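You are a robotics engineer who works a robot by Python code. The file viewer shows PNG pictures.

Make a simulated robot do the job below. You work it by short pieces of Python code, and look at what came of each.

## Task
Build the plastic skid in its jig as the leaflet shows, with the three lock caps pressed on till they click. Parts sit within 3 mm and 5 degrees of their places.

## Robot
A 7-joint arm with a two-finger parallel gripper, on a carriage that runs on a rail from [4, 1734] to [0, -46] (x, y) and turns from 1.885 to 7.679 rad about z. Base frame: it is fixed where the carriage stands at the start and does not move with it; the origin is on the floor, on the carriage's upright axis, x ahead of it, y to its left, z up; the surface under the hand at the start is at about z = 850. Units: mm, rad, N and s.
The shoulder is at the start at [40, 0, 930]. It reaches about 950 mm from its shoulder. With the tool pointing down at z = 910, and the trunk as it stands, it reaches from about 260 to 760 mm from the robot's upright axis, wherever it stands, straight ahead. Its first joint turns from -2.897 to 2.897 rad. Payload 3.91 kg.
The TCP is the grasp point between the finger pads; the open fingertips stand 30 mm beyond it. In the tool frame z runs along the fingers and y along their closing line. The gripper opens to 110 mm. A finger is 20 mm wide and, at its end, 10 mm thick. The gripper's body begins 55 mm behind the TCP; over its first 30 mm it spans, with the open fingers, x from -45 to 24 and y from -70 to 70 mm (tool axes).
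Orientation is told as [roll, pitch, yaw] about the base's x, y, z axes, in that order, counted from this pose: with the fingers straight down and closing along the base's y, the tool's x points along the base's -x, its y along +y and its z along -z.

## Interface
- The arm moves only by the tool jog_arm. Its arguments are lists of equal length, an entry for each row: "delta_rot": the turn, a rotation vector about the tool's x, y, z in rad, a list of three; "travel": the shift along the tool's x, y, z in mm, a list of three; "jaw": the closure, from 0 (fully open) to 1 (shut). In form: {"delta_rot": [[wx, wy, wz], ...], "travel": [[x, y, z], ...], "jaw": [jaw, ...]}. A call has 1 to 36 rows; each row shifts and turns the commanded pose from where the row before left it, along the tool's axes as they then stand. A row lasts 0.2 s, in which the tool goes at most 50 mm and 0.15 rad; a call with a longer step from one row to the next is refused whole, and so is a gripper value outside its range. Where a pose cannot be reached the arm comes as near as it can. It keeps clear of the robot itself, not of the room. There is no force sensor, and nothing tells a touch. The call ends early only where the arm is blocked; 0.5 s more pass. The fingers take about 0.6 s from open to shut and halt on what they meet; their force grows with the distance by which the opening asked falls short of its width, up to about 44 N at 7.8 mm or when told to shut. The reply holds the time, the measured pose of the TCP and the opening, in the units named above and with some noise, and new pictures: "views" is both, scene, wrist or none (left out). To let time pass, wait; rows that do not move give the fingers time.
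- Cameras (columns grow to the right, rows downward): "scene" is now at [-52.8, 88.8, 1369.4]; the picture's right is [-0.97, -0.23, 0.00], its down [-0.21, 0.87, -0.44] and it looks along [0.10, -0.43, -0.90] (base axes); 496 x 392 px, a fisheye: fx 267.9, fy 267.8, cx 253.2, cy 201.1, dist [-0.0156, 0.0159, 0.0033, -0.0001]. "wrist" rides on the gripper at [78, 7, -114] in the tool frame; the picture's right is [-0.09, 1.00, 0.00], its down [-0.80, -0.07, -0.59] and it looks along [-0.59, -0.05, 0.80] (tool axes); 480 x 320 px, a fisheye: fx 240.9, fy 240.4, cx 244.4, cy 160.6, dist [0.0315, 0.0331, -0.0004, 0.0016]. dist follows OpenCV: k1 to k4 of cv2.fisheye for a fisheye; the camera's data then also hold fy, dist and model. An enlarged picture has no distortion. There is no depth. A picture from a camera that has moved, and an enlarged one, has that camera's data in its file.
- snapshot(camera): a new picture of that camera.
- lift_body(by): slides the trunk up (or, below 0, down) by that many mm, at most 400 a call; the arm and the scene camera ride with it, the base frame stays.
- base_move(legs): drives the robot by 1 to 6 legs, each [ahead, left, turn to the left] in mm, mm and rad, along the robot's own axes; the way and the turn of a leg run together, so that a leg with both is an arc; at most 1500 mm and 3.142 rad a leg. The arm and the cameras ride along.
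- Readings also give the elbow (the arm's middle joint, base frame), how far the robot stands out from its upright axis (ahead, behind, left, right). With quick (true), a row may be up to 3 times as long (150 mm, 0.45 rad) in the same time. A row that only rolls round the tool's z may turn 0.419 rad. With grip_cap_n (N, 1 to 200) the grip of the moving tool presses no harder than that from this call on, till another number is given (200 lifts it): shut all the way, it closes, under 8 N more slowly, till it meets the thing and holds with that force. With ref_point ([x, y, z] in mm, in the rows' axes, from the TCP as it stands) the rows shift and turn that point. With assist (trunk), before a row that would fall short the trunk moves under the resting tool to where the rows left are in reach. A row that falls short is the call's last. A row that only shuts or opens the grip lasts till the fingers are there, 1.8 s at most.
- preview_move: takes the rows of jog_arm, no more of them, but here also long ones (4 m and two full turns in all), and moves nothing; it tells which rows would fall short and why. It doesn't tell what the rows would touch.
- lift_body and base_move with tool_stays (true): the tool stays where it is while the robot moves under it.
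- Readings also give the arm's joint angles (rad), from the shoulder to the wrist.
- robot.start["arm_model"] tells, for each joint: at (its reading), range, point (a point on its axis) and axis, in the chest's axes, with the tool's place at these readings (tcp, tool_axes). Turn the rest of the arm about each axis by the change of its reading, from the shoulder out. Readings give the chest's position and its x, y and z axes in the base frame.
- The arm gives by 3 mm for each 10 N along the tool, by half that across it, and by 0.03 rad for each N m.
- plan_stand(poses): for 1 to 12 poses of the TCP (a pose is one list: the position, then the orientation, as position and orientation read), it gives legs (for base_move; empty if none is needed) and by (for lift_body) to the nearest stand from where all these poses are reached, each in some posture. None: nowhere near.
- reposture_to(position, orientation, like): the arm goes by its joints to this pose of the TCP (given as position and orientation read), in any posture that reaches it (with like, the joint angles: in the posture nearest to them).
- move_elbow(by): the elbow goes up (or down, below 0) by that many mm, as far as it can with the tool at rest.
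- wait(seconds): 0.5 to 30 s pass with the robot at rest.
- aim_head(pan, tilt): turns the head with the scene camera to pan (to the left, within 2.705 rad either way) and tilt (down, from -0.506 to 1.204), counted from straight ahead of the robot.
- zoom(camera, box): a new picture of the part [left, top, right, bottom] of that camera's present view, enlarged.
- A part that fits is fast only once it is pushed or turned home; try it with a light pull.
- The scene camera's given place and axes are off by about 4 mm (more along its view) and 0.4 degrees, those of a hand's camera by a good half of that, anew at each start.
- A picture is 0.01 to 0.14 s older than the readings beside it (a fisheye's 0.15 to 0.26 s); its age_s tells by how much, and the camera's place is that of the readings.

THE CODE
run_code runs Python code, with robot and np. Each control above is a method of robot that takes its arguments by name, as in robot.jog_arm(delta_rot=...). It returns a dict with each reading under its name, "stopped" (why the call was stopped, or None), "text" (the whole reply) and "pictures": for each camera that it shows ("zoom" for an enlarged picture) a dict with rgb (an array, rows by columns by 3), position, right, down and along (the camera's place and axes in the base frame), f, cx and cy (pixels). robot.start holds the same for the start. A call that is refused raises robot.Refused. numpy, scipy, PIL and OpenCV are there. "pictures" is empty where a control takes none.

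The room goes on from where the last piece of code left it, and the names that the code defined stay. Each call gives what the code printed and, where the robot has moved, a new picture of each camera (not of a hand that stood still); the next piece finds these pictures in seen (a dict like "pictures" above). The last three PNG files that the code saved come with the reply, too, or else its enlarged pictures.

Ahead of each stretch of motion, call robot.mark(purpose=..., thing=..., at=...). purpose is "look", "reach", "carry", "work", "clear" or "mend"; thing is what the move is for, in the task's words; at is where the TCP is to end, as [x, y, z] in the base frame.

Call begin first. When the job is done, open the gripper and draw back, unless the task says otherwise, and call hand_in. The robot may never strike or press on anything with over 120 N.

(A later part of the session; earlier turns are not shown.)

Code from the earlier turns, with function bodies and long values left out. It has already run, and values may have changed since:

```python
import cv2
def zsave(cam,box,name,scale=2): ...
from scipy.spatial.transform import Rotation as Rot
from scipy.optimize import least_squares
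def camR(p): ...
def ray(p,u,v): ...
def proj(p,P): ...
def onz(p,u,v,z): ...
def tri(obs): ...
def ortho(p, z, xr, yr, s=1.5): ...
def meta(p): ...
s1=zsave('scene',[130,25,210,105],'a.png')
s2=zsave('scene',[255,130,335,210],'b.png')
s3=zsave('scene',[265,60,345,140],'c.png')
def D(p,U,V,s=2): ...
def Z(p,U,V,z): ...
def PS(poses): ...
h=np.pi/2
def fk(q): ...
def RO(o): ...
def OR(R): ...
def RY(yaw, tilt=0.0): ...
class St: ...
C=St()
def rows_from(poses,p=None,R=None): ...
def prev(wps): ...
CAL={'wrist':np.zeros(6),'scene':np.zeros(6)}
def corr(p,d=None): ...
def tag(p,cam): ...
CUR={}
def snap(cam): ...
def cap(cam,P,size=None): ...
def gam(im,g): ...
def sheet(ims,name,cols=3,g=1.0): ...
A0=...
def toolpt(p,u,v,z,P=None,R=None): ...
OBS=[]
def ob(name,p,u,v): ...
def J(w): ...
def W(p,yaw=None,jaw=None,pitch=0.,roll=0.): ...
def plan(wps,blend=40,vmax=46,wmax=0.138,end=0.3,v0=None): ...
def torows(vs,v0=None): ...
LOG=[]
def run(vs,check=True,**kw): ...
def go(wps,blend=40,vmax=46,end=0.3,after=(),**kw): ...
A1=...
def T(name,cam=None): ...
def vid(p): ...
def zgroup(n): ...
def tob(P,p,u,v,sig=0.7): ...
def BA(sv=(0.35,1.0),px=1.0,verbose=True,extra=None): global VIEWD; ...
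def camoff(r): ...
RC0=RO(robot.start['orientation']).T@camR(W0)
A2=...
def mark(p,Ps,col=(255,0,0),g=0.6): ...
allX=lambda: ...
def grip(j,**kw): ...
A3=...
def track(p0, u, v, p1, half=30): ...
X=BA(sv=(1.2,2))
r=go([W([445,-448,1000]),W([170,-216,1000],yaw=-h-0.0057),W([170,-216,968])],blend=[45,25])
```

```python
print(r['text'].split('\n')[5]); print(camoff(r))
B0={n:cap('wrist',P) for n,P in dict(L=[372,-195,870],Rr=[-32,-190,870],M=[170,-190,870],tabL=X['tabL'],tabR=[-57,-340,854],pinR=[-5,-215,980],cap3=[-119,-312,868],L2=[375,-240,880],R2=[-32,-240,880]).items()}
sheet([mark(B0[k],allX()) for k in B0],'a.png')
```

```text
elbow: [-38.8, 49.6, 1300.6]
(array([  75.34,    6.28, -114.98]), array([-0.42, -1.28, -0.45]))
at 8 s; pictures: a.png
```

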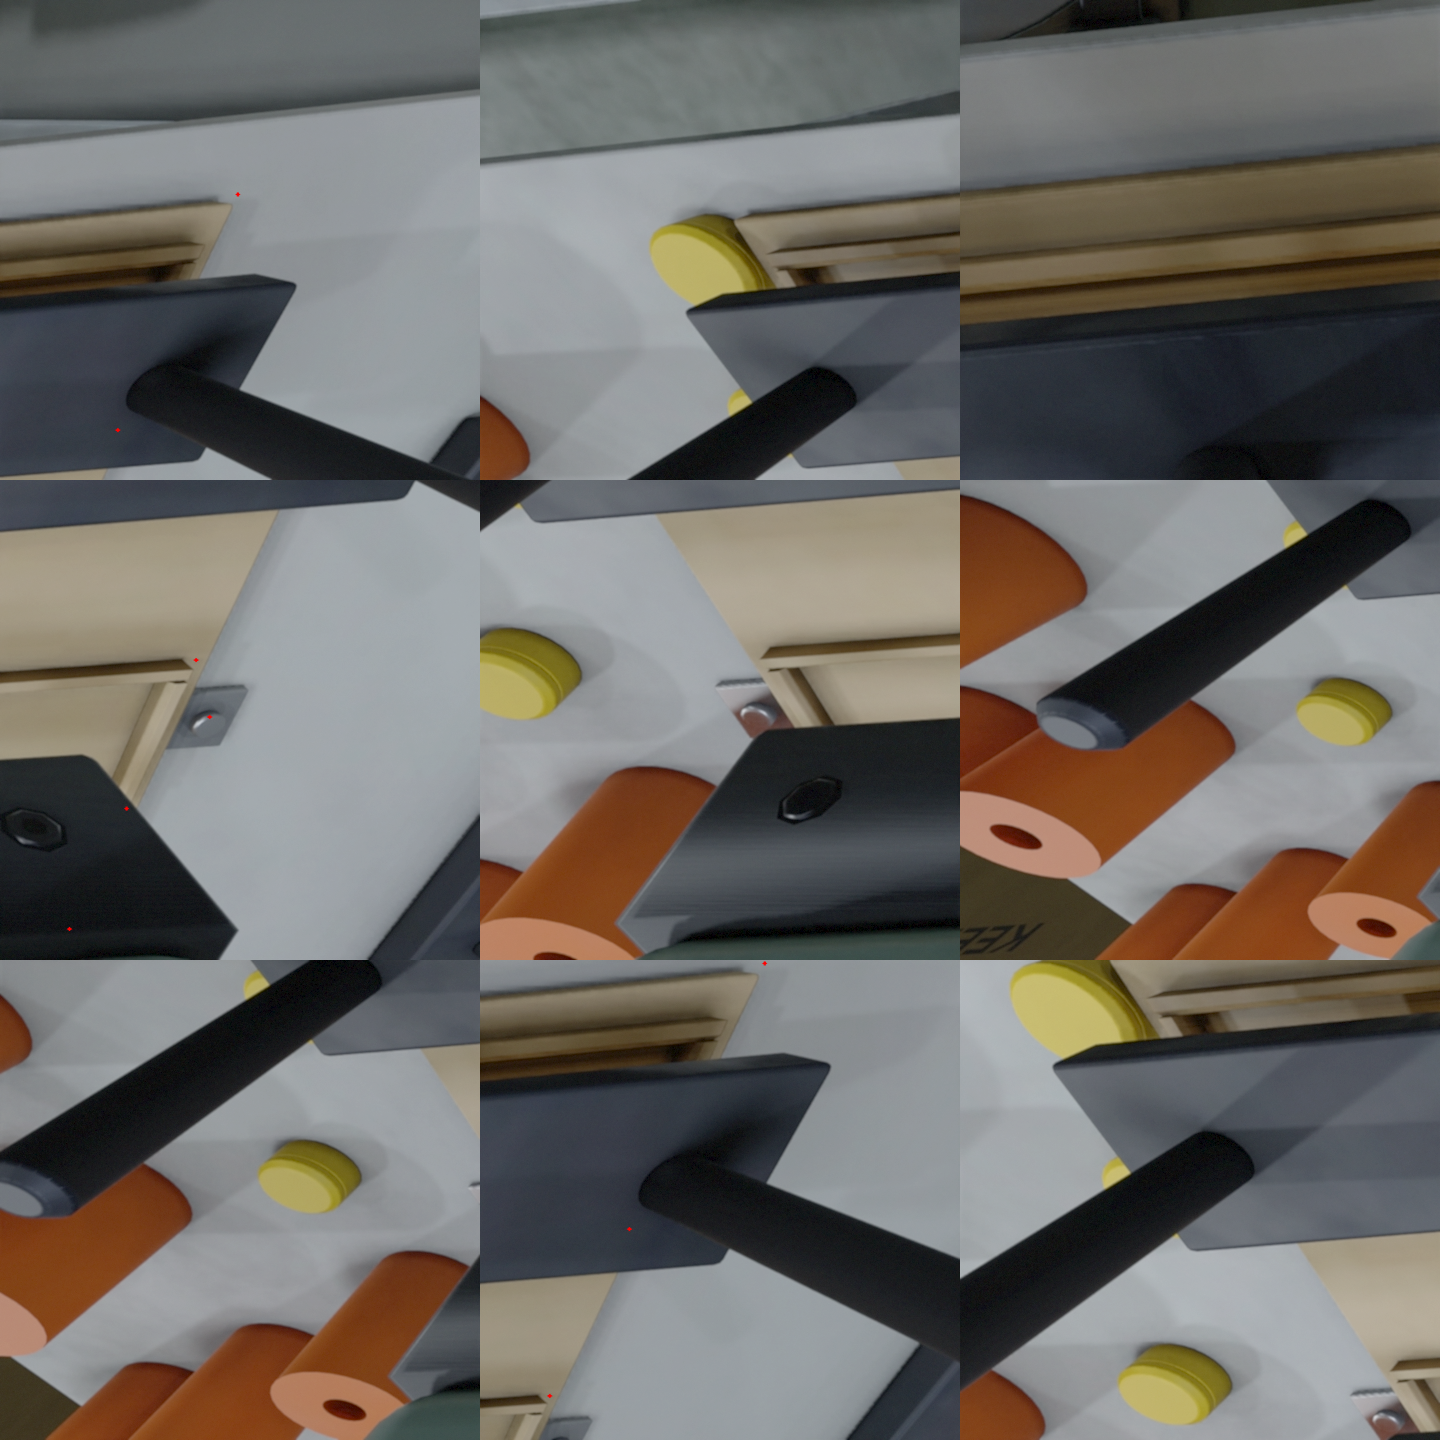

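```python
def crops(items,name,half=24,s=6,cols=4,g=0.6,stretch=True):
    ims=[]
    for it in items:
        p,u,v=it[:3]
        M=np.array([[1/s,0,u-half],[0,1/s,v-half]])
        im=cv2.warpAffine(p['rgb'],M,(2*half*s+1,2*half*s+1),flags=cv2.INTER_CUBIC|cv2.WARP_INVERSE_MAP)
        im=gam(im,g).astype('f')
        if stretch:
            lo,hi=np.percentile(im,[0.5,99.5]); im=np.clip((im-lo)/(hi-lo+1e-6)*255,0,255)
        im=im.astype(np.uint8).copy(); c=half*s
        for k in range(-half//5*5+5,half,5):
            cv2.circle(im,(c+k*s,c),1,(0,255,255) if k else (255,0,0),-1); cv2.circle(im,(c,c+k*s),1,(0,255,255) if k else (255,0,0),-1)
        cv2.circle(im,(c,c),2,(255,0,0),-1)
        cv2.putText(im,(it[3] if len(it)>3 else '')+f' {u:.0f},{v:.0f}',(3,14),cv2.FONT_HERSHEY_SIMPLEX,0.5,(0,255,0),1)
        ims.append(im)
    sheet(ims,name,cols=cols)
s1,s2,s3=[tag(p,'scene') for p in (s1,s2,s3)]
crops([(B0['L'],231,205,'jigNL'),(B0['L'],203,245,'pk0b'),(B0['L'],296,285,'runTN'),(B0['L'],257,275,'runBN'),(B0['L'],201,459,'runTF'),
(B0['Rr'],255,220,'jigNR'),(B0['Rr'],296,256,'pk0bR'),(B0['Rr'],206,312,'runTN'),(B0['Rr'],242,294,'runBN'),(B0['Rr'],322,467,'runTF'),
(B0['tabL'],207,243,'tabL'),(B0['tabL'],193,188,'pk1b'),(B0['tabR'],276,236,'tabR'),(B0['tabR'],282,179,'pk1bR'),(B0['pinR'],108,252,'pin'),(B0['pinR'],377,240,'cap3')],'a.png')
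```

```text
at 8 s; pictures: a.png
```

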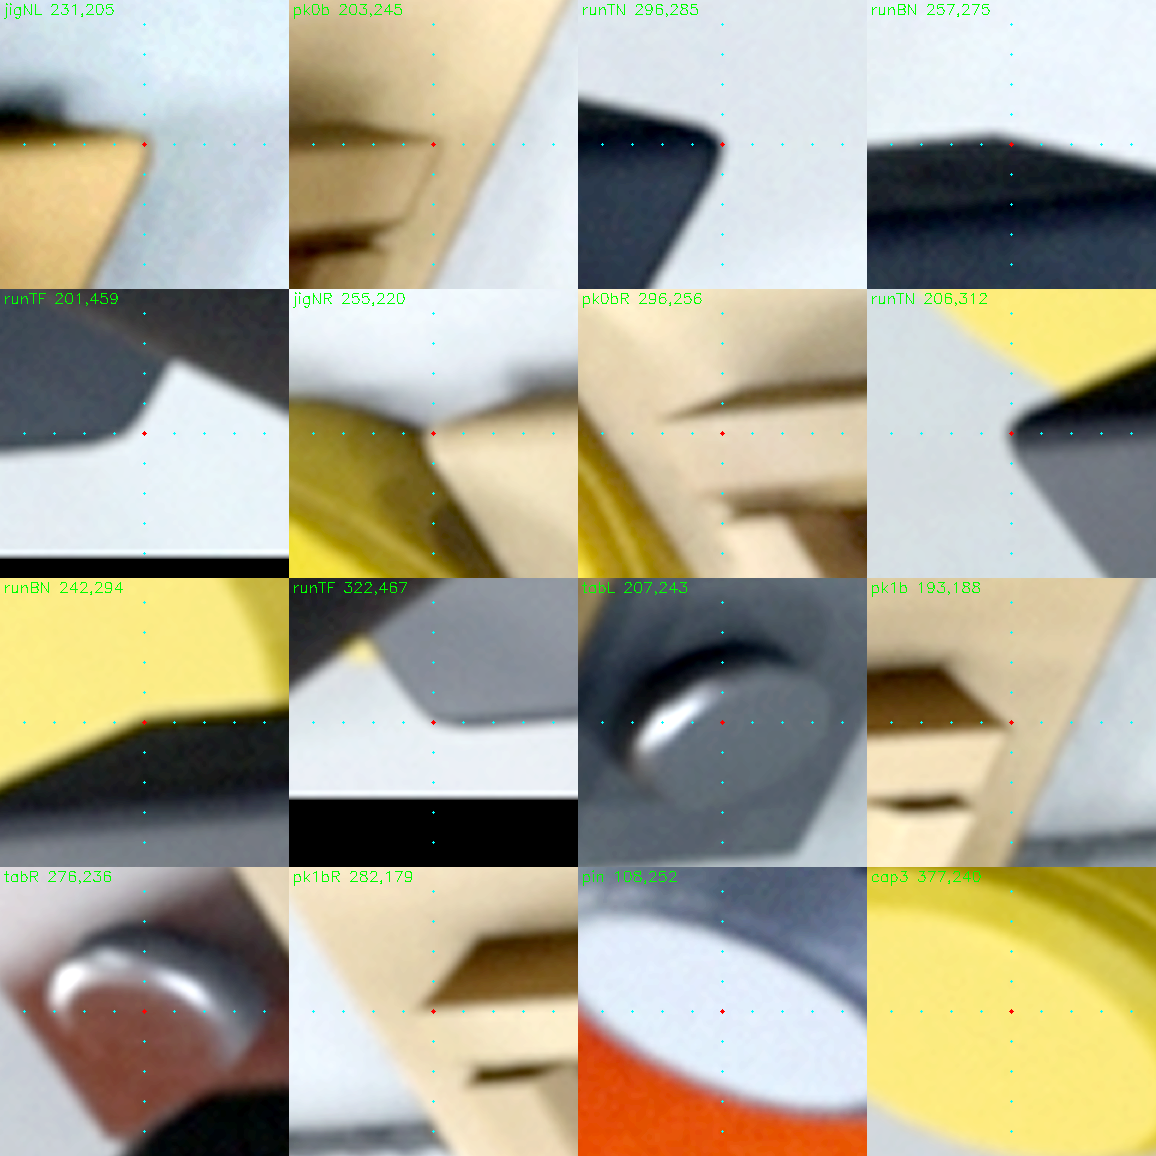

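```python
def d2(p,U,V,n): return (p,U/2-.25,V/2-.25,n)
crops([d2(s2,238,787,'pk0bR'),d2(s2,297,518,'pk0aR'),d2(s2,358,257,'pk1bR'),d2(s2,408,30,'pk1aR'),d2(s2,481,186,'tabR'),d2(s2,277,853,'jigNR'),d2(s3,355,539,'pk2aR'),d2(s3,320,700,'pk2bR'),d2(s3,388,540,'jigFR'),d2(s3,275,888,'pk1aR'),d2(s1,509,744,'pk2a'),d2(s1,570,581,'bh'),d2(s3,192,286,'bhR'),d2(s3,482,316,'whL'),d2(s3,944,384,'whM'),d2(s3,643,751,'sp')],'a.png')
```

```text
at 8 s; pictures: a.png
```

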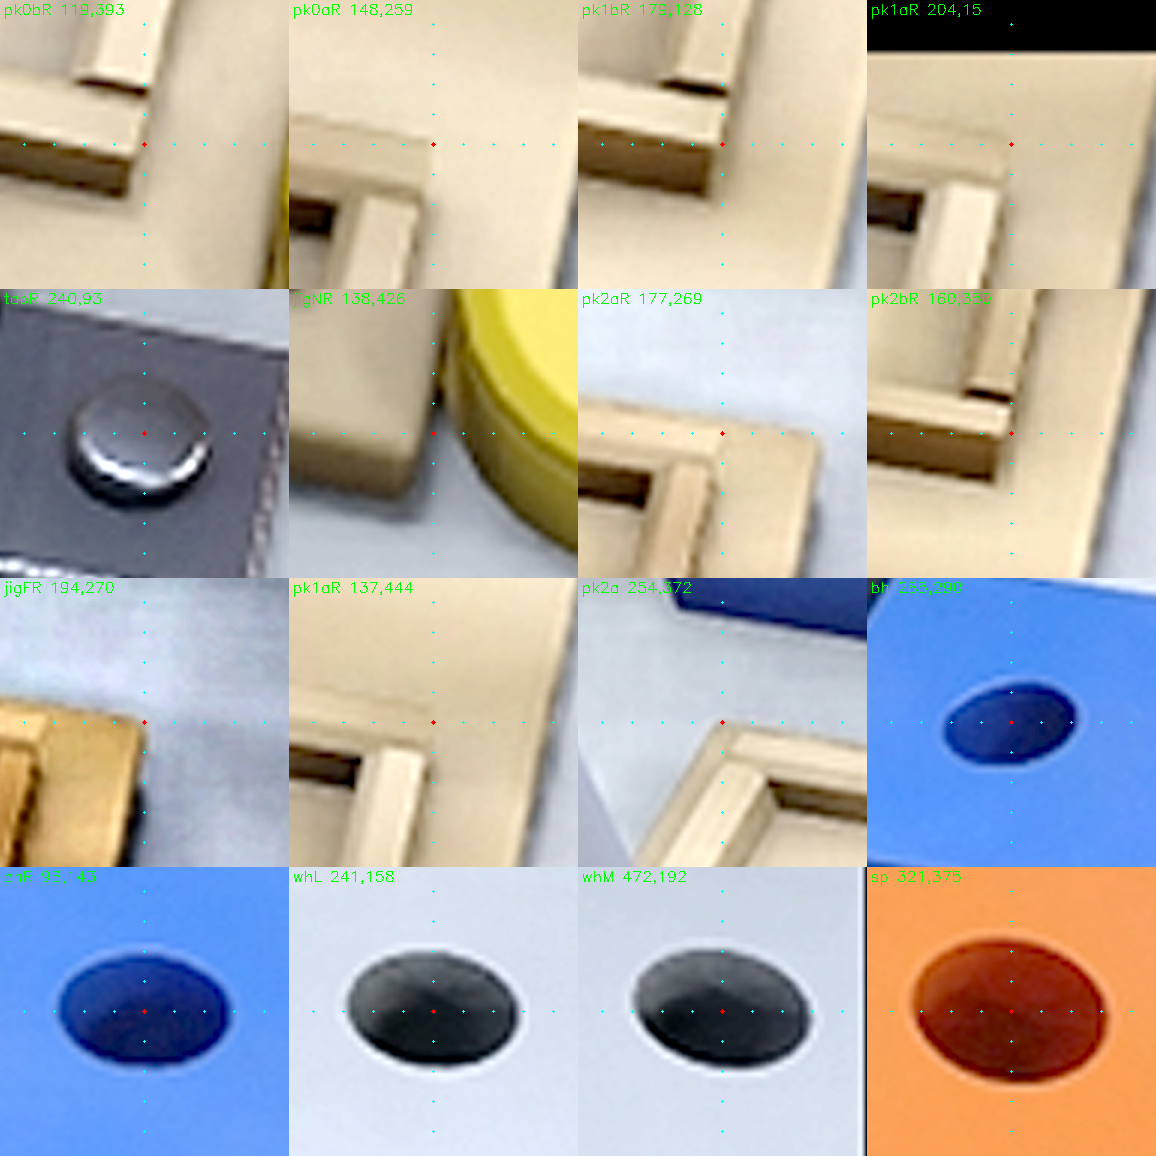

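```python
CM=np.array([78.3,6.6,-114.2])
FUSE={}
def fuse(p,cmd,r,wc=0.4):
    key=tuple(np.round(p['raw']['position'],1))
    Rr=RO(r['orientation']); Rc=camR(p['raw']); Rk=RO(cmd[3:6])
    Rt=Rot.from_matrix([Rr,Rc@RC0.T,Rk]).mean([.42,.42,.16]).as_matrix()
    P=wc*cmd[:3]+(1-wc)/2*(np.array(r['position'])+p['raw']['position']-Rt@CM)
    Rn=Rt@RC0
    raw=dict(position=P+Rt@CM,right=Rn[:,0],down=Rn[:,1],along=Rn[:,2],tcp=P,R=Rt,cmd=np.array(cmd))
    FUSE[key]=raw; return raw
def refuse(p):
    key=tuple(np.round(p['raw']['position'],1))
    if p['cam']=='wrist' and key in FUSE and 'tcp' not in p['raw']: p['raw']=FUSE[key]; p.update(corr(p))
# mean mount rotation from readings so far
RC0=Rot.from_matrix([RO(rr['orientation']).T@camR(A['bh' if 'bh' in A else 'L']['raw']) for A,rr in [(A0,robot.start),(A1,LOG[0][1]),(A2,LOG[1][1]),(A3,LOG[2][1]),(B0,LOG[3][1])]]).mean().as_matrix()
fuse(A0['bh'],np.array([403.7,-282.2,1146.2,0,0,0,0]),robot.start); fuse(A1['bh'],*LOG[0]); fuse(A2['bh'],*LOG[1]); fuse(A3['bh'],*LOG[2]); fuse(B0['L'],*LOG[3])
for A in (A0,A1,A2,A3,B0):
    for p in A.values(): refuse(p)
for o in OBS: refuse(o[1])
def tag(p,cam):
    p=dict(p); p['cam']=cam; p['raw']={k:np.array(p[k],float) for k in('position','right','down','along')}
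    if cam=='wrist':
        if tuple(np.round(p['raw']['position'],1)) not in FUSE: fuse(p,C.v,C.last,wc=C.wc)
        p['raw']=FUSE[tuple(np.round(p['raw']['position'],1))]
    return corr(p)
C.wc=0.4
OBS[:]=[o for o in OBS if not (o[0]=='pk2b' and o[2]==349)]
ob('jigNL',B0['L'],232.5,204); ob('pk0b',B0['L'],204.5,245); ob('jigNR',B0['Rr'],253,220); ob('pk0bR',B0['Rr'],285.5,253.8)
ob('tabL',B0['tabL'],208.5,245.5); ob('pk1b',B0['tabL'],192.5,188.8); ob('tabR',B0['tabR'],276.5,240.5); ob('pk1bR',B0['tabR'],280,178.3)
ob('pk0b',A0['pk0'],336,226)
for n,p,u,v in [('pk0bR',s2,117.5,395.8),('pk0aR',s2,148.5,258),('pk1bR',s2,178,129),('pk1aR',s2,204,15),('tabR',s2,240,92.5),('jigNR',s2,137,429),('pk2aR',s3,178.3,269.3),('pk2bR',s3,159.3,349.8),('jigFR',s3,194.7,269.7),('pk1aR',s3,137.3,441.5),('jigFL',s1,254.3,371.5),('bh_L',s1,284.6,290.5),('bh_R',s3,95.8,142.7),('wh_L',s3,240.7,157.5),('wh_M',s3,471.7,191.3)]: ob(n,p,u,v)
JL={'pk0b':(1,1,1),'pk0a':(1,1,-1),'pk1b':(1,0,1),'pk1a':(1,0,-1),'pk2b':(1,-1,1),'pk2a':(1,-1,-1)}
JL.update({k+'R':(-1,v[1],v[2]) for k,v in list(JL.items())})
def jigfit(X):
    A=[];b=[]  # linear (small angle): cx,cy,yaw,L,pitch,w,a,b,t
    def add(P,sx,ix,ys):
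        x=np.zeros(9); y=np.zeros(9); x[0]=1; y[1]=1; x[2]=-(P[1]+342); y[2]=P[0]-170; x[ix]=sx
        for i,s in ys: y[i]=s
        A.extend([x,y]); b.extend(P[:2])
    for n,(sx,k,s) in JL.items():
        if n in X: add(X[n],sx,3,[(4,k),(5,s)])
    for n,sx,sy in [('jigNL',1,1),('jigNR',-1,1),('jigFL',1,-1),('jigFR',-1,-1)]: add(X[n],sx,6,[(7,sy)])
    add(X['tabL'],1,8,[]); add(X['tabR'],-1,8,[])
    A=np.array(A);b=np.array(b); s=np.linalg.lstsq(A,b,rcond=None)[0]; return s,A@s-b
ex=lambda X,x: jigfit(X)[1]/0.12
X=BA(sv=(0.8,1.3),extra=ex); print(np.round(jigfit(X)[0],4).tolist())
for n in X: print(n,X[n])
```

```text
wrist [-0.51 -0.11 -0.09  0.98  1.56 -0.05] sd [0.9  1.09 1.26 1.75 1.65 2.01]
scene [-1.94 -1.74  0.85  0.37  1.14  5.23] sd [2.07 2.21 2.47 3.22 2.37 2.68]
scene [ -52.8   88.8 1369.4] [-0.08 -0.07  0.03  0.02  0.05  0.23]
wrist [ 176.4 -137.8 1081.1] [-0.12 -0.18  0.12  0.94 -0.08  0.33]
wrist [ 325.1 -275.6 1260.4] [-0.29 -0.37  0.42 -0.67 -0.12 -0.12]
wrist [ 371.8 -447.4 1144.8] [ 1.89  1.48 -2.73  0.62  1.43  1.1 ]
wrist [ 372.3 -445.5 1043.1] [-0.2  -0.47  0.79 -0.5  -0.68 -0.03]
wrist [ 372.6 -445.6 1043.1] [-0.87 -0.12  0.12 -0.16 -0.12 -1.34]
{'bh': (885.6, 1.9), 'jig': (856.9, 1.7), 'pinm': (956.3, 1.6), 'pino': (945.6, 1.6), 'rim': (863.5, 1.7), 'tab': (855.1, 1.7), 'wh': (850.0, 50.0)}
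rms px 0.6331787740788862 worst [('tabR', 'wrist', array([ 0.3, -2.6])), ('r2f', 'wrist', array([1.3, 1.5])), ('pk2a', 'wrist', array([1.6, 1. ])), ('tabL', 'wrist', array([ 1.5, -0.5]))]
[170.2737, -341.7892, -0.003, 204.9056, 124.657, 30.517, 213.8907, 163.8814, 226.1131]
bh_L [ 371.32 -559.36  885.6 ]
bh_R [  23.16 -556.87  885.6 ]
jigFL [ 383.66 -506.26  856.87]
jigFR [ -44.11 -505.04  856.87]
jigNL [ 384.61 -178.51  856.87]
jigNR [ -43.18 -177.26  856.87]
pk0a [ 375.48 -248.24  863.53]
pk0aR [ -34.33 -247.05  863.53]
pk0b [ 375.69 -187.27  863.53]
pk0bR [ -34.12 -186.    863.53]
pk1a [ 375.18 -372.99  863.53]
pk1aR [ -34.69 -371.67  863.53]
pk1b [ 375.16 -311.75  863.53]
pk1bR [ -34.52 -310.61  863.53]
pk2a [ 374.66 -497.51  863.53]
pk2aR [ -35.11 -496.34  863.53]
pk2b [ 374.97 -436.65  863.53]
pk2bR [ -34.91 -435.32  863.53]
r1f [ 452.44 -622.58  945.62]
r1m [ 449.62 -448.15  956.3 ]
r1n [ 446.28 -273.56  945.62]
r2f [ 540.91 -631.32  945.62]
r2m [ 539.3 -457.4  956.3]
r2n [ 537.27 -283.1   945.62]
r3f [ 625.67 -643.3   945.62]
tabL [ 396.37 -342.58  855.13]
tabR [ -55.86 -341.16  855.13]
wh_L [ -56.6  -610.75  850.  ]
wh_M [-190.21 -612.17  850.  ]
at 8 s; pictures: none, as the robot has not moved
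```

```python
def cv_(p):
    return corr(p,CAL[p['cam']]+VIEWD.get(vid(p),np.zeros(6)))
def intool(p,u,v,z):
    q=corr(p); return toolpt(q,u,v,z,p['raw']['tcp'],p['raw']['R'])
print('pin in tool, before/after',intool(A3['p1f'],109.1,240.9,-16.6),intool(B0['pinR'],109,252.5,-16.6))
def runner_fit(obs,x0,dims=None):
    def f(x):
        R=Rot.from_euler('xyz',x[3:6]).as_matrix(); res=[]
        L,Wd,t=x[6:9]
        for p,u,v,(sx,sy,k) in obs:
            if k=='pin': m=np.array([sx*174.5,0,96.])
            elif k=='mid': m=np.array([0,0,106.5])
            else: m=np.array([sx*L,sy*Wd,t if k=='T' else 0])
            res+=list(proj(cv_(p),x[:3]+R@m)[0]-[u,v])
        res+=[(x[2]-x0[2])/0.5,(t-12)/0.2,x[3]/0.005]
        if dims is not None: res+=[(L-dims[0])/0.1,(Wd-dims[1])/0.1]
        return res
    s=least_squares(f,np.r_[x0,198,24,12]); return s.x,s.fun
x,e=runner_fit([(B0['L'],297.5,284,(1,1,'T')),(B0['L'],254.5,273.5,(1,1,'B')),(B0['L'],197,460.5,(1,-1,'T')),(B0['Rr'],203.5,312,(-1,1,'T')),(B0['Rr'],242,293.5,(-1,1,'B')),(B0['Rr'],322.5,468,(-1,-1,'T')),(B0['pinR'],109,252.5,(-1,0,'pin'))],[170,-216,888,0,0,0])
print(x[:3],x[3:6]*1e3,x[6:],e)
jg=jigfit(X)[0]
def jigpt(a,b): return np.array([jg[0]+a-jg[2]*b,jg[1]+b+jg[2]*a])
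print('target',jigpt(0,jg[4]),jg[2]*1e3, B0['L']['raw']['tcp'])
```

```text
pin in tool, before/after [   0.36 -176.26  -16.6 ] [  -0.31 -176.63  -16.6 ]
[ 169.55 -214.22  888.49] [ 2.56 -5.46 -0.53] [199.16  24.36  12.06] [-0.35 -0.56 -0.11  0.44  0.38  0.12  0.05 -0.79 -0.16  0.71 -0.06  0.09  0.2  -0.16  0.97  0.32  0.51]
target [ 170.65 -217.13] -2.997560411832435 [ 169.66 -216.05  966.92]
at 8 s; pictures: none, as the robot has not moved
```

```python
v=C.v.copy(); a=v.copy(); a[0]+=1.4; a[1]-=2.8; a[2]-=14; a[3]=-0.004; a[5]-=0.0025
b=a.copy(); b[2]=v[2]-32.3
r=go([a,b],blend=6,vmax=16,end=0.35)
snap('wrist')
B1={n:cap('wrist',P) for n,P in dict(L=[365,-205,870],Rr=[-25,-205,870],M=[170,-190,870],L2=[365,-240,870],R2=[-25,-240,870],pinR=[-5,-217,953]).items()}
sheet([mark(B1[k],allX()) for k in B1],'a.png')
```

```text
t=8.9 rows=4 pos=[169.3, -218.5, 938.2] err=[-2.1  0.3  2.5] eo(mrad)=[ -0. -15.   4.] w=13.4 q=[0.695, -0.302, -0.286, 2.426, -0.091, 1.0, 0.656] stop=None
at 9 s; pictures: scene, wrist, a.png
```

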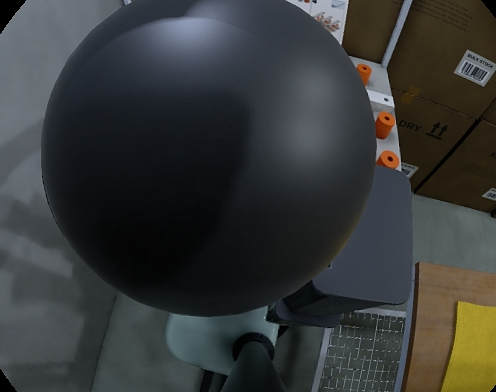

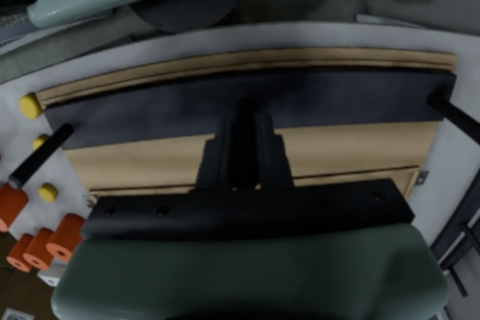

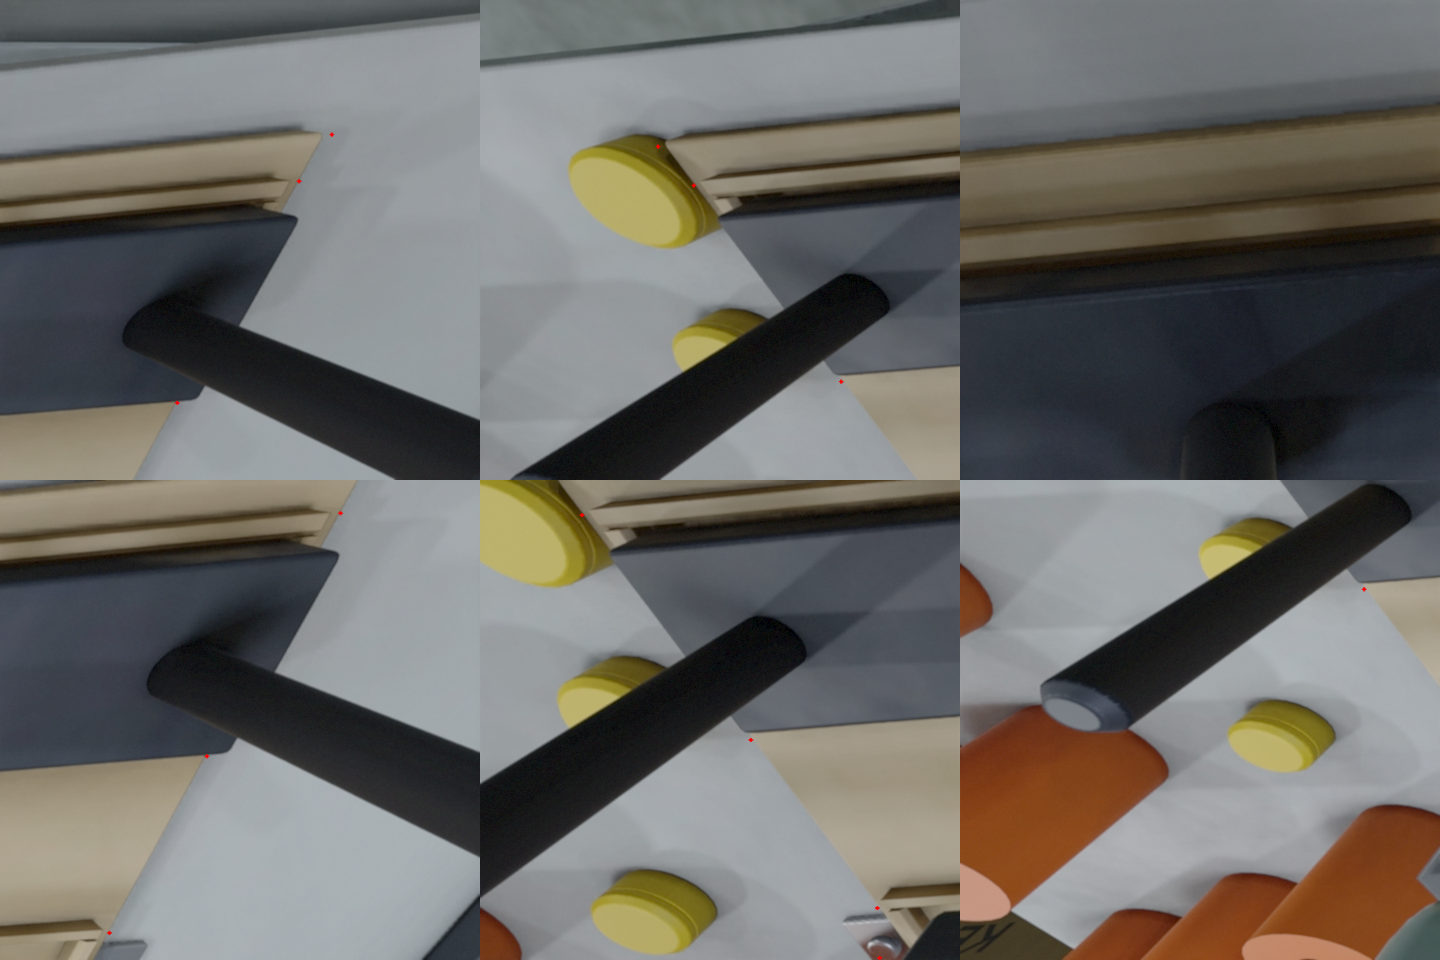

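```python
crops([(B1['L'],322,133,'jigNL'),(B1['L'],289,179,'pk0b'),(B1['L'],298,216,'runTN'),(B1['L'],247,204,'runBN'),(B1['L'],198,399,'runTF'),
(B1['Rr'],183,141,'jigNR'),(B1['Rr'],222,182,'pk0bR'),(B1['Rr'],238,215,'runTN'),(B1['Rr'],265,203,'runBN'),(B1['Rr'],355,375,'runTF'),
(B1['L2'],103,447,'pk1b'),(B1['R2'],401,421,'pk1bR'),(B1['pinR'],113,234,'pin')],'a.png')
sheet([cv2.resize(gam(B1['L']['rgb'][120:280,170:330],0.5),None,fx=4,fy=4,interpolation=cv2.INTER_CUBIC),cv2.resize(gam(B1['Rr']['rgb'][120:280,170:330],0.5),None,fx=4,fy=4,interpolation=cv2.INTER_CUBIC)],'b.png')
```

```text
at 9 s; pictures: a.png, b.png
```

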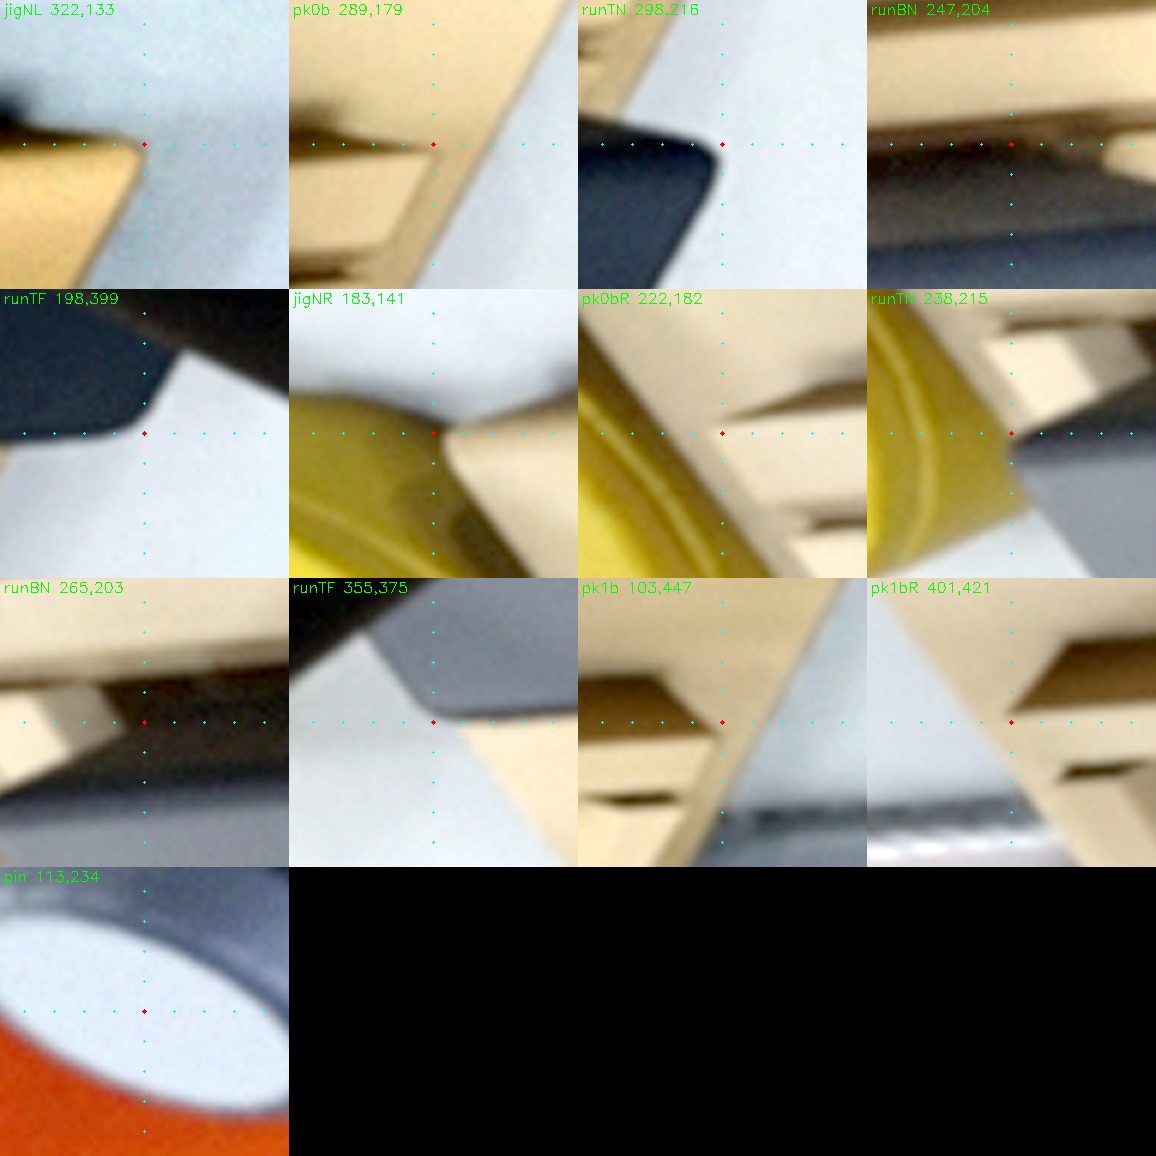

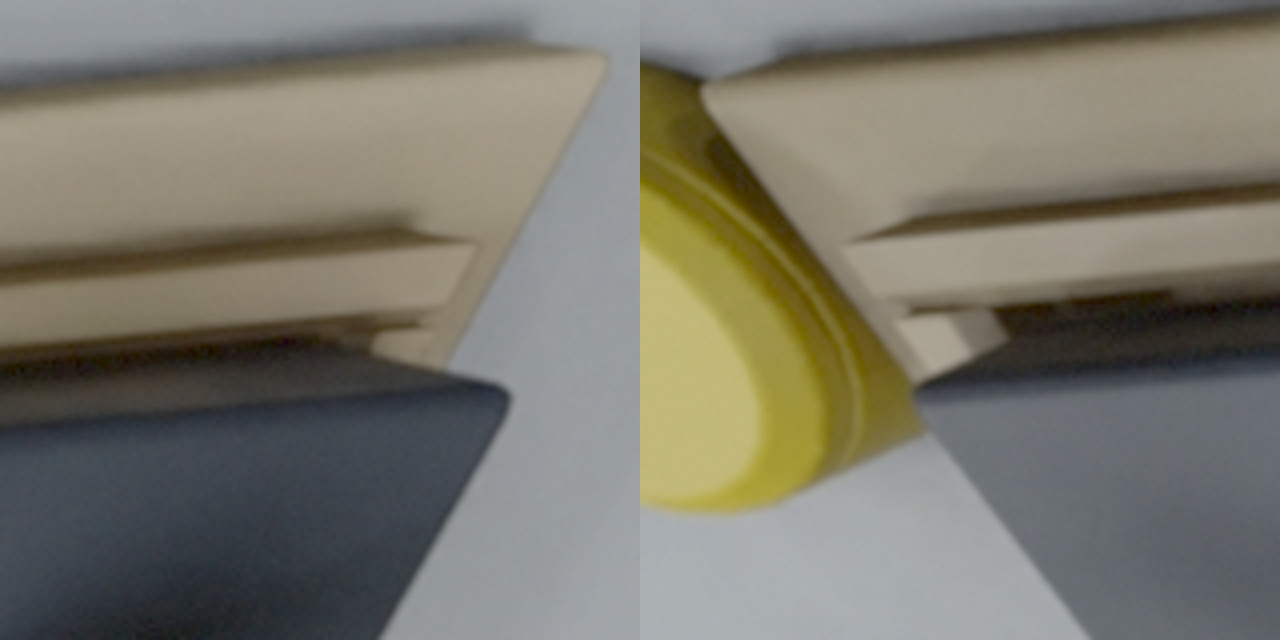

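```python
def pnp(obs,sv=(3,10),px=1.0,verbose=True):
    # obs: (pic,u,v,P); finds this view's pose from known landmarks
    p0=obs[0][0]
    def f(d):
        res=[]
        for p,u,v,P in obs: res+=list((proj(corr(p,CAL[p['cam']]+d),P)[0]-[u,v])/px)
        return np.r_[res,d[:3]/sv[0],d[3:]/sv[1]]
    s=least_squares(f,np.zeros(6)); VIEWD[vid(p0)]=s.x
    if verbose: print('res',s.fun[:-6].round(1)); showview(p0)
    return s.x
def viewtool(p):
    d=VIEWD.get(vid(p),np.zeros(6)); q0_=corr(p); q=cv_(p)
    dR=camR(q)@camR(q0_).T; Rt=dR@p['raw']['R']
    P=q['position']+dR@(p['raw']['tcp']-q0_['position'])
    return P,Rt
def showview(p):
    P,Rt=viewtool(p); c=p['raw']['cmd']
    print('true tcp',P,'minus cmd',P-c[:3],'rot err',Rot.from_matrix(Rt@RO(c[3:6]).T).as_rotvec()*1e3)
pnp([(B1['L'],322.5,133,X['jigNL']),(B1['L'],289.5,180,X['pk0b']),(B1['Rr'],183.5,141,X['jigNR']),(B1['Rr'],220,180.5,X['pk0bR']),(B1['L2'],102.5,449,X['pk1b']),(B1['R2'],400.5,419.3,X['pk1bR'])])
def runner_fit(obs,x0,dims=(199,24.3),sz=0.5):
    def f(x):
        R=Rot.from_euler('xyz',x[3:6]).as_matrix(); res=[]
        L,Wd,t=x[6:9]
        for p,u,v,(sx,sy,k) in obs:
            if k=='pin': m=np.array([sx*174.5,0,96.])
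            elif k=='mid': m=np.array([0,0,106.5])
            else: m=np.array([sx*L,sy*Wd,t if k=='T' else 0])
            res+=list(proj(cv_(p),x[:3]+R@m)[0]-[u,v])
        res+=[(x[2]-x0[2])/sz,(t-12)/0.2,x[3]/0.02]
        if dims is not None: res+=[(L-dims[0])/0.1,(Wd-dims[1])/0.1]
        return res
    s=least_squares(f,np.r_[x0,198,24,12]); x=s.x; print('runner',x[:3],x[3:6]*1e3,x[6:],'res',s.fun.round(1)); return x
x=runner_fit([(B1['L'],299,217,(1,1,'T')),(B1['L'],196,398.5,(1,-1,'T')),(B1['Rr'],236,217,(-1,1,'T')),(B1['Rr'],355,375,(-1,-1,'T')),(B1['pinR'],113,234,(-1,0,'pin'))],[170,-216,860,0,0,0],sz=5)
showview(B0['L'])
```

```text
res [ 0.1  0.4  0.2 -0.2  0.7  0.5 -0.5 -0.4 -0.2 -0.5 -0.4  0.2]
true tcp [ 171.07 -218.89  939.81] minus cmd [-0.33 -0.09  4.11] rot err [-4.48 -9.85  2.87]
runner [ 171.72 -217.55  861.67] [-2.47 -7.91 -0.04] [199.02  24.3   12.09] res [-0.2 -0.1  0.2  0.1  0.1 -0.1  0.3 -0.4 -0.2  0.3  0.3  0.5 -0.1  0.2  0. ]
true tcp [ 169.55 -215.86  966.64] minus cmd [-0.45  0.14 -1.36] rot err [ 0.83 -3.14 -0.53]
at 9 s; pictures: none, as the robot has not moved
```

```python
p=cap('wrist',[365,-205,870]); print(track(B1['L'],322.5,133,p), p['age_s'])
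r=robot.wait(seconds=0.5); C.last=r; print(r['clock'],np.array(r['position'])-C.v[:3],r['orientation'],r['joint angles'])
snap('wrist')
B2={n:cap('wrist',P) for n,P in dict(L=[365,-205,870],Rr=[-25,-205,870],L2=[365,-240,870],R2=[-25,-240,870],pinR=[-5,-217,953]).items()}
def tr(A,B,k,u,v,half=20):
    t=track(A[k],u,v,B[k],half); print(k,np.round(t[2],2),np.round(t[3],1),end='; '); return B[k],t[0],t[1]
pnp([tr(B1,B2,k,u,v)+(X[n],) for k,u,v,n in [('L',322.5,133,'jigNL'),('L',289.5,180,'pk0b'),('Rr',183.5,141,'jigNR'),('Rr',220,180.5,'pk0bR'),('L2',102.5,449,'pk1b'),('R2',400.5,419.3,'pk1bR')]])
x=runner_fit([tr(B1,B2,k,u,v)+(m,) for k,u,v,m in [('L',299,217,(1,1,'T')),('L',196,398.5,(1,-1,'T')),('Rr',236,217,(-1,1,'T')),('Rr',355,375,(-1,-1,'T')),('pinR',113,234,(-1,0,'pin'))]],[170,-216,860,0,0,0],sz=5)
sheet([mark(B2[k],allX()) for k in ['L','Rr']],'a.png')
```

```text
(np.float64(322.5017457604408), np.float64(132.96991619840264), np.float32(0.99445236), (np.float64(0.001745760440826416), np.float64(-0.030083801597356796))) 0.218
9.4 [-2.1  0.3  2.4] [0.011, 0.0, -1.575] [0.695, -0.302, -0.286, 2.426, -0.091, 1.0, 0.658]
L 0.98 [ 0.9 -0.4]; L 0.98 [ 0.8 -0.4]; Rr 1.0 [-5.8  1.9]; Rr 0.99 [-5.8  1.9]; L2 0.99 [1.  0.2]; R2 0.99 [-2.9  3.9]; res [-0.   0.4  0.4 -0.2  0.6  0.4 -0.2 -0.3 -0.3 -0.4 -0.6  0.1]
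true tcp [ 170.79 -219.    938.88] minus cmd [-0.61 -0.2   3.18] rot err [ -3.93 -13.38   2.61]
L 1.0 [0.5 0.2]; L 1.0 [0.2 0.3]; Rr 0.91 [-4.8  2.1]; Rr 0.98 [ 0.2 -0.2]; pinR 1.0 [0.6 0. ]; runner [ 170.09 -217.46  860.78] [  6.54 -17.98   2.48] [199.06  24.31  12.34] res [ 0.3 -0.7 -0.8  0.4  2.3 -1.  -1.2 -0.6 -0.6  1.4  0.2  1.7  0.3  0.6  0.1]
at 9 s; pictures: scene, wrist, a.png
```

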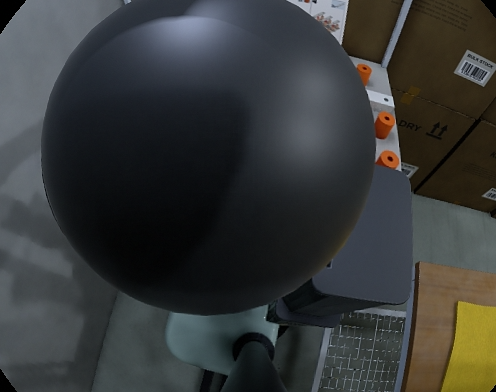

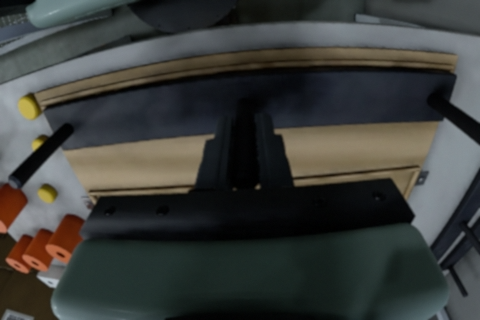

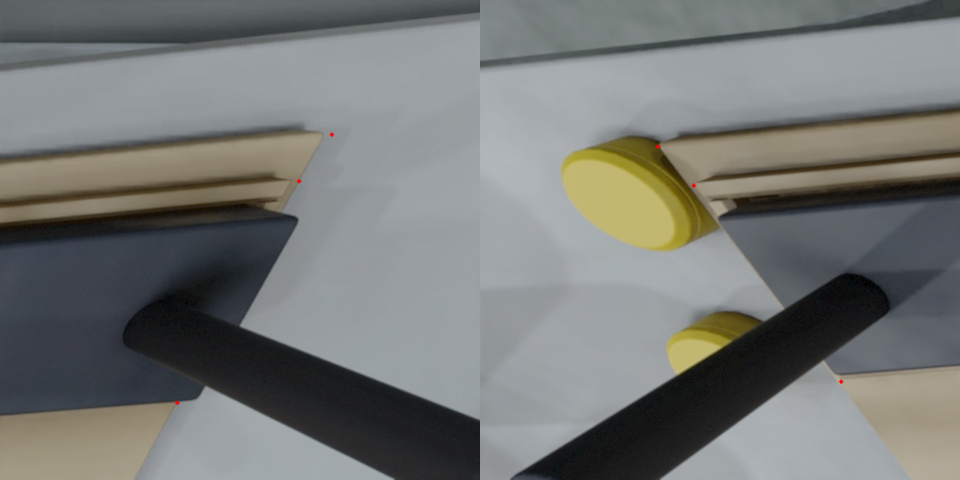

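```python
v=C.v.copy(); a=v.copy(); a[0]-=1.5; a[1]+=0.5; a[2]+=4; a[5]-=0.002; a[3]=-0.002
b=a.copy(); b[2]=v[2]+1.0
c=b.copy(); c[2]=v[2]-0.3
r=run([a,b,c,c])
snap('wrist')
B3={n:cap('wrist',P) for n,P in dict(L=[365,-205,870],Rr=[-25,-205,870],L2=[365,-240,870],R2=[-25,-240,870],pinR=[-5,-217,953]).items()}
pnp([tr(B1,B3,k,u,v,14)+(X[n],) for k,u,v,n in [('L',322.5,133,'jigNL'),('L',289.5,180,'pk0b'),('Rr',183.5,141,'jigNR'),('Rr',220,180.5,'pk0bR'),('L2',102.5,449,'pk1b'),('R2',400.5,419.3,'pk1bR')]])
x=runner_fit([tr(B1,B3,k,u,v,14)+(m,) for k,u,v,m in [('L',299,217,(1,1,'T')),('L',196,398.5,(1,-1,'T')),('Rr',355,375,(-1,-1,'T')),('pinR',113,234,(-1,0,'pin'))]],[170,-216,860,0,0,0],sz=5)
sheet([mark(B3[k],allX()) for k in ['L','Rr']],'a.png')
```

```text
t=10.4 rows=4 pos=[170.6, -218.0, 936.3] err=[0.7 0.3 0.9] eo(mrad)=[-4.  0.  3.] w=13.4 q=[0.695, -0.295, -0.281, 2.428, -0.099, 0.998, 0.667] stop=None
L 0.96 [25.1 -0.6]; L 0.96 [23.6  0.6]; Rr 1.0 [-3.3  1.3]; Rr 0.99 [-3.1  1.6]; L2 0.99 [14.1  8.4]; R2 0.99 [-0.7  3.8]; res [ 0.   0.4  0.3 -0.1  0.9  0.5 -0.7 -0.4 -0.2 -0.6 -0.5  0. ]
true tcp [ 171.   -219.25  936.43] minus cmd [ 1.1  -0.95  1.03] rot err [-3.88  0.59  3.67]
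L 0.97 [0.6 0.5]; L 0.99 [0.3 0.6]; Rr 0.98 [-0.1 -0.1]; pinR 1.0 [0.5 0.1]; runner [ 171.25 -217.88  858.33] [-1.23  1.05 -2.08] [199.02  24.31  12.1 ] res [-0.2  0.   0.2 -0.   0.5 -0.4 -0.3  0.3 -0.3  0.5 -0.1  0.2  0.1]
at 10 s; pictures: scene, wrist, a.png
```

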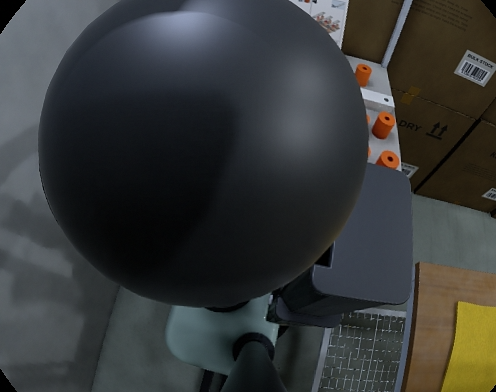

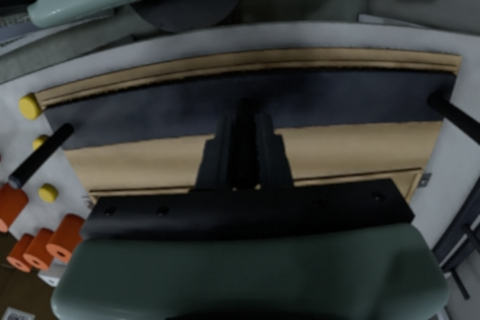

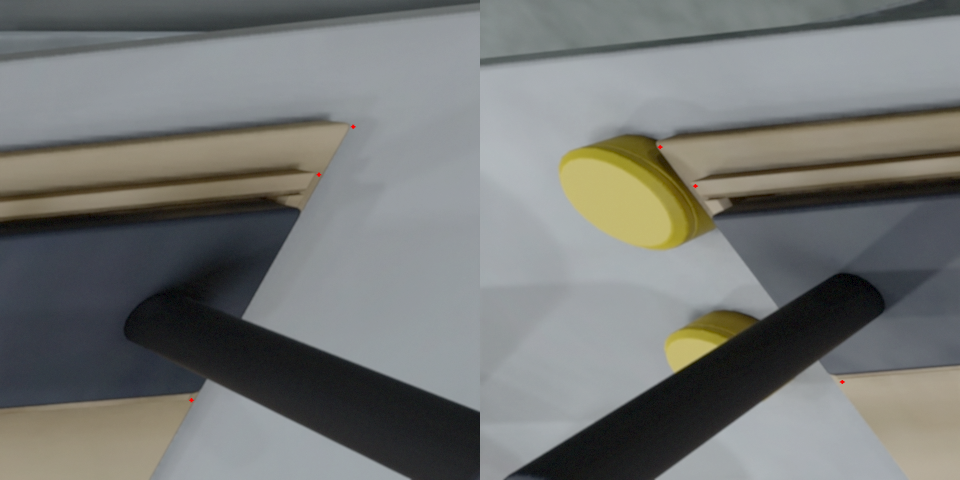

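```python
def release(j):
    v=C.v.copy(); v[6]=j; return run([v],check=False)
robot.mark(purpose='clear',thing='first black runner',at=[170,-218,1010])
release(J(36))
robot.mark(purpose='reach',thing='second black runner',at=[539,-457.3,930])
r=go([W([170,-218,1025]),W([539,-457.3,1025],yaw=0.0104),W([539,-457.3,930])],blend=[35,35],after=[J(36)])
```

```text
t=11.0 rows=1 pos=[169.3, -218.1, 933.4] err=[-0.6  0.2 -2. ] eo(mrad)=[-2.  0.  3.] w=35.9 q=[0.695, -0.291, -0.281, 2.431, -0.098, 0.993, 0.667] stop=None
t=14.9 rows=18 pos=[540.4, -455.7, 928.3] err=[ 1.4  1.6 -1.7] eo(mrad)=[-0.  3. -3.] w=35.9 q=[0.689, 0.878, -0.115, 0.833, 0.086, 1.438, -0.78] stop=None
at 15 s; pictures: scene, wrist
```

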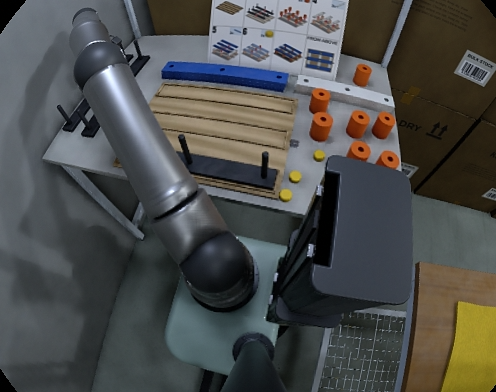

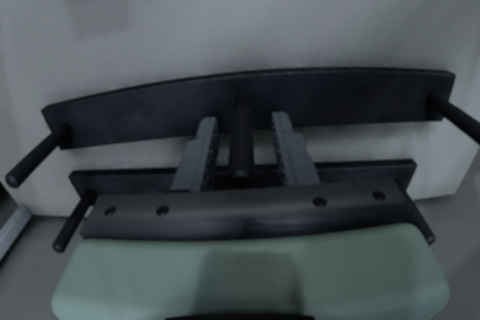

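```python
snap('wrist'); snap('scene')
def capuv(cam,u,v,size=None):
    p=CUR[cam]; H,Wd=p['rgb'].shape[:2]; size=size or Wd/6
    u=np.clip(u,size/2,Wd-size/2); v=np.clip(v,size/2,H-size/2)
    return tag(robot.zoom(camera=cam,box=[int(round(u-size/2)),int(round(v-size/2)),int(round(u+size/2)),int(round(v+size/2))])['pictures']['zoom'],cam)
A4={n:cap('wrist',P) for n,P in dict(p2f=X['r2f'],p2m=X['r2m']).items()}
A4['p3f']=capuv('wrist',70,220); A4['p3n']=capuv('wrist',420,200)
S4={n:cap('scene',P) for n,P in dict(a=[0,-217,900],b=[170,-217,900]).items()}
sheet([mark(A4[k],allX()) for k in A4]+[mark(S4[k],allX()) for k in S4],'a.png')
```

```text
at 15 s; pictures: a.png
```

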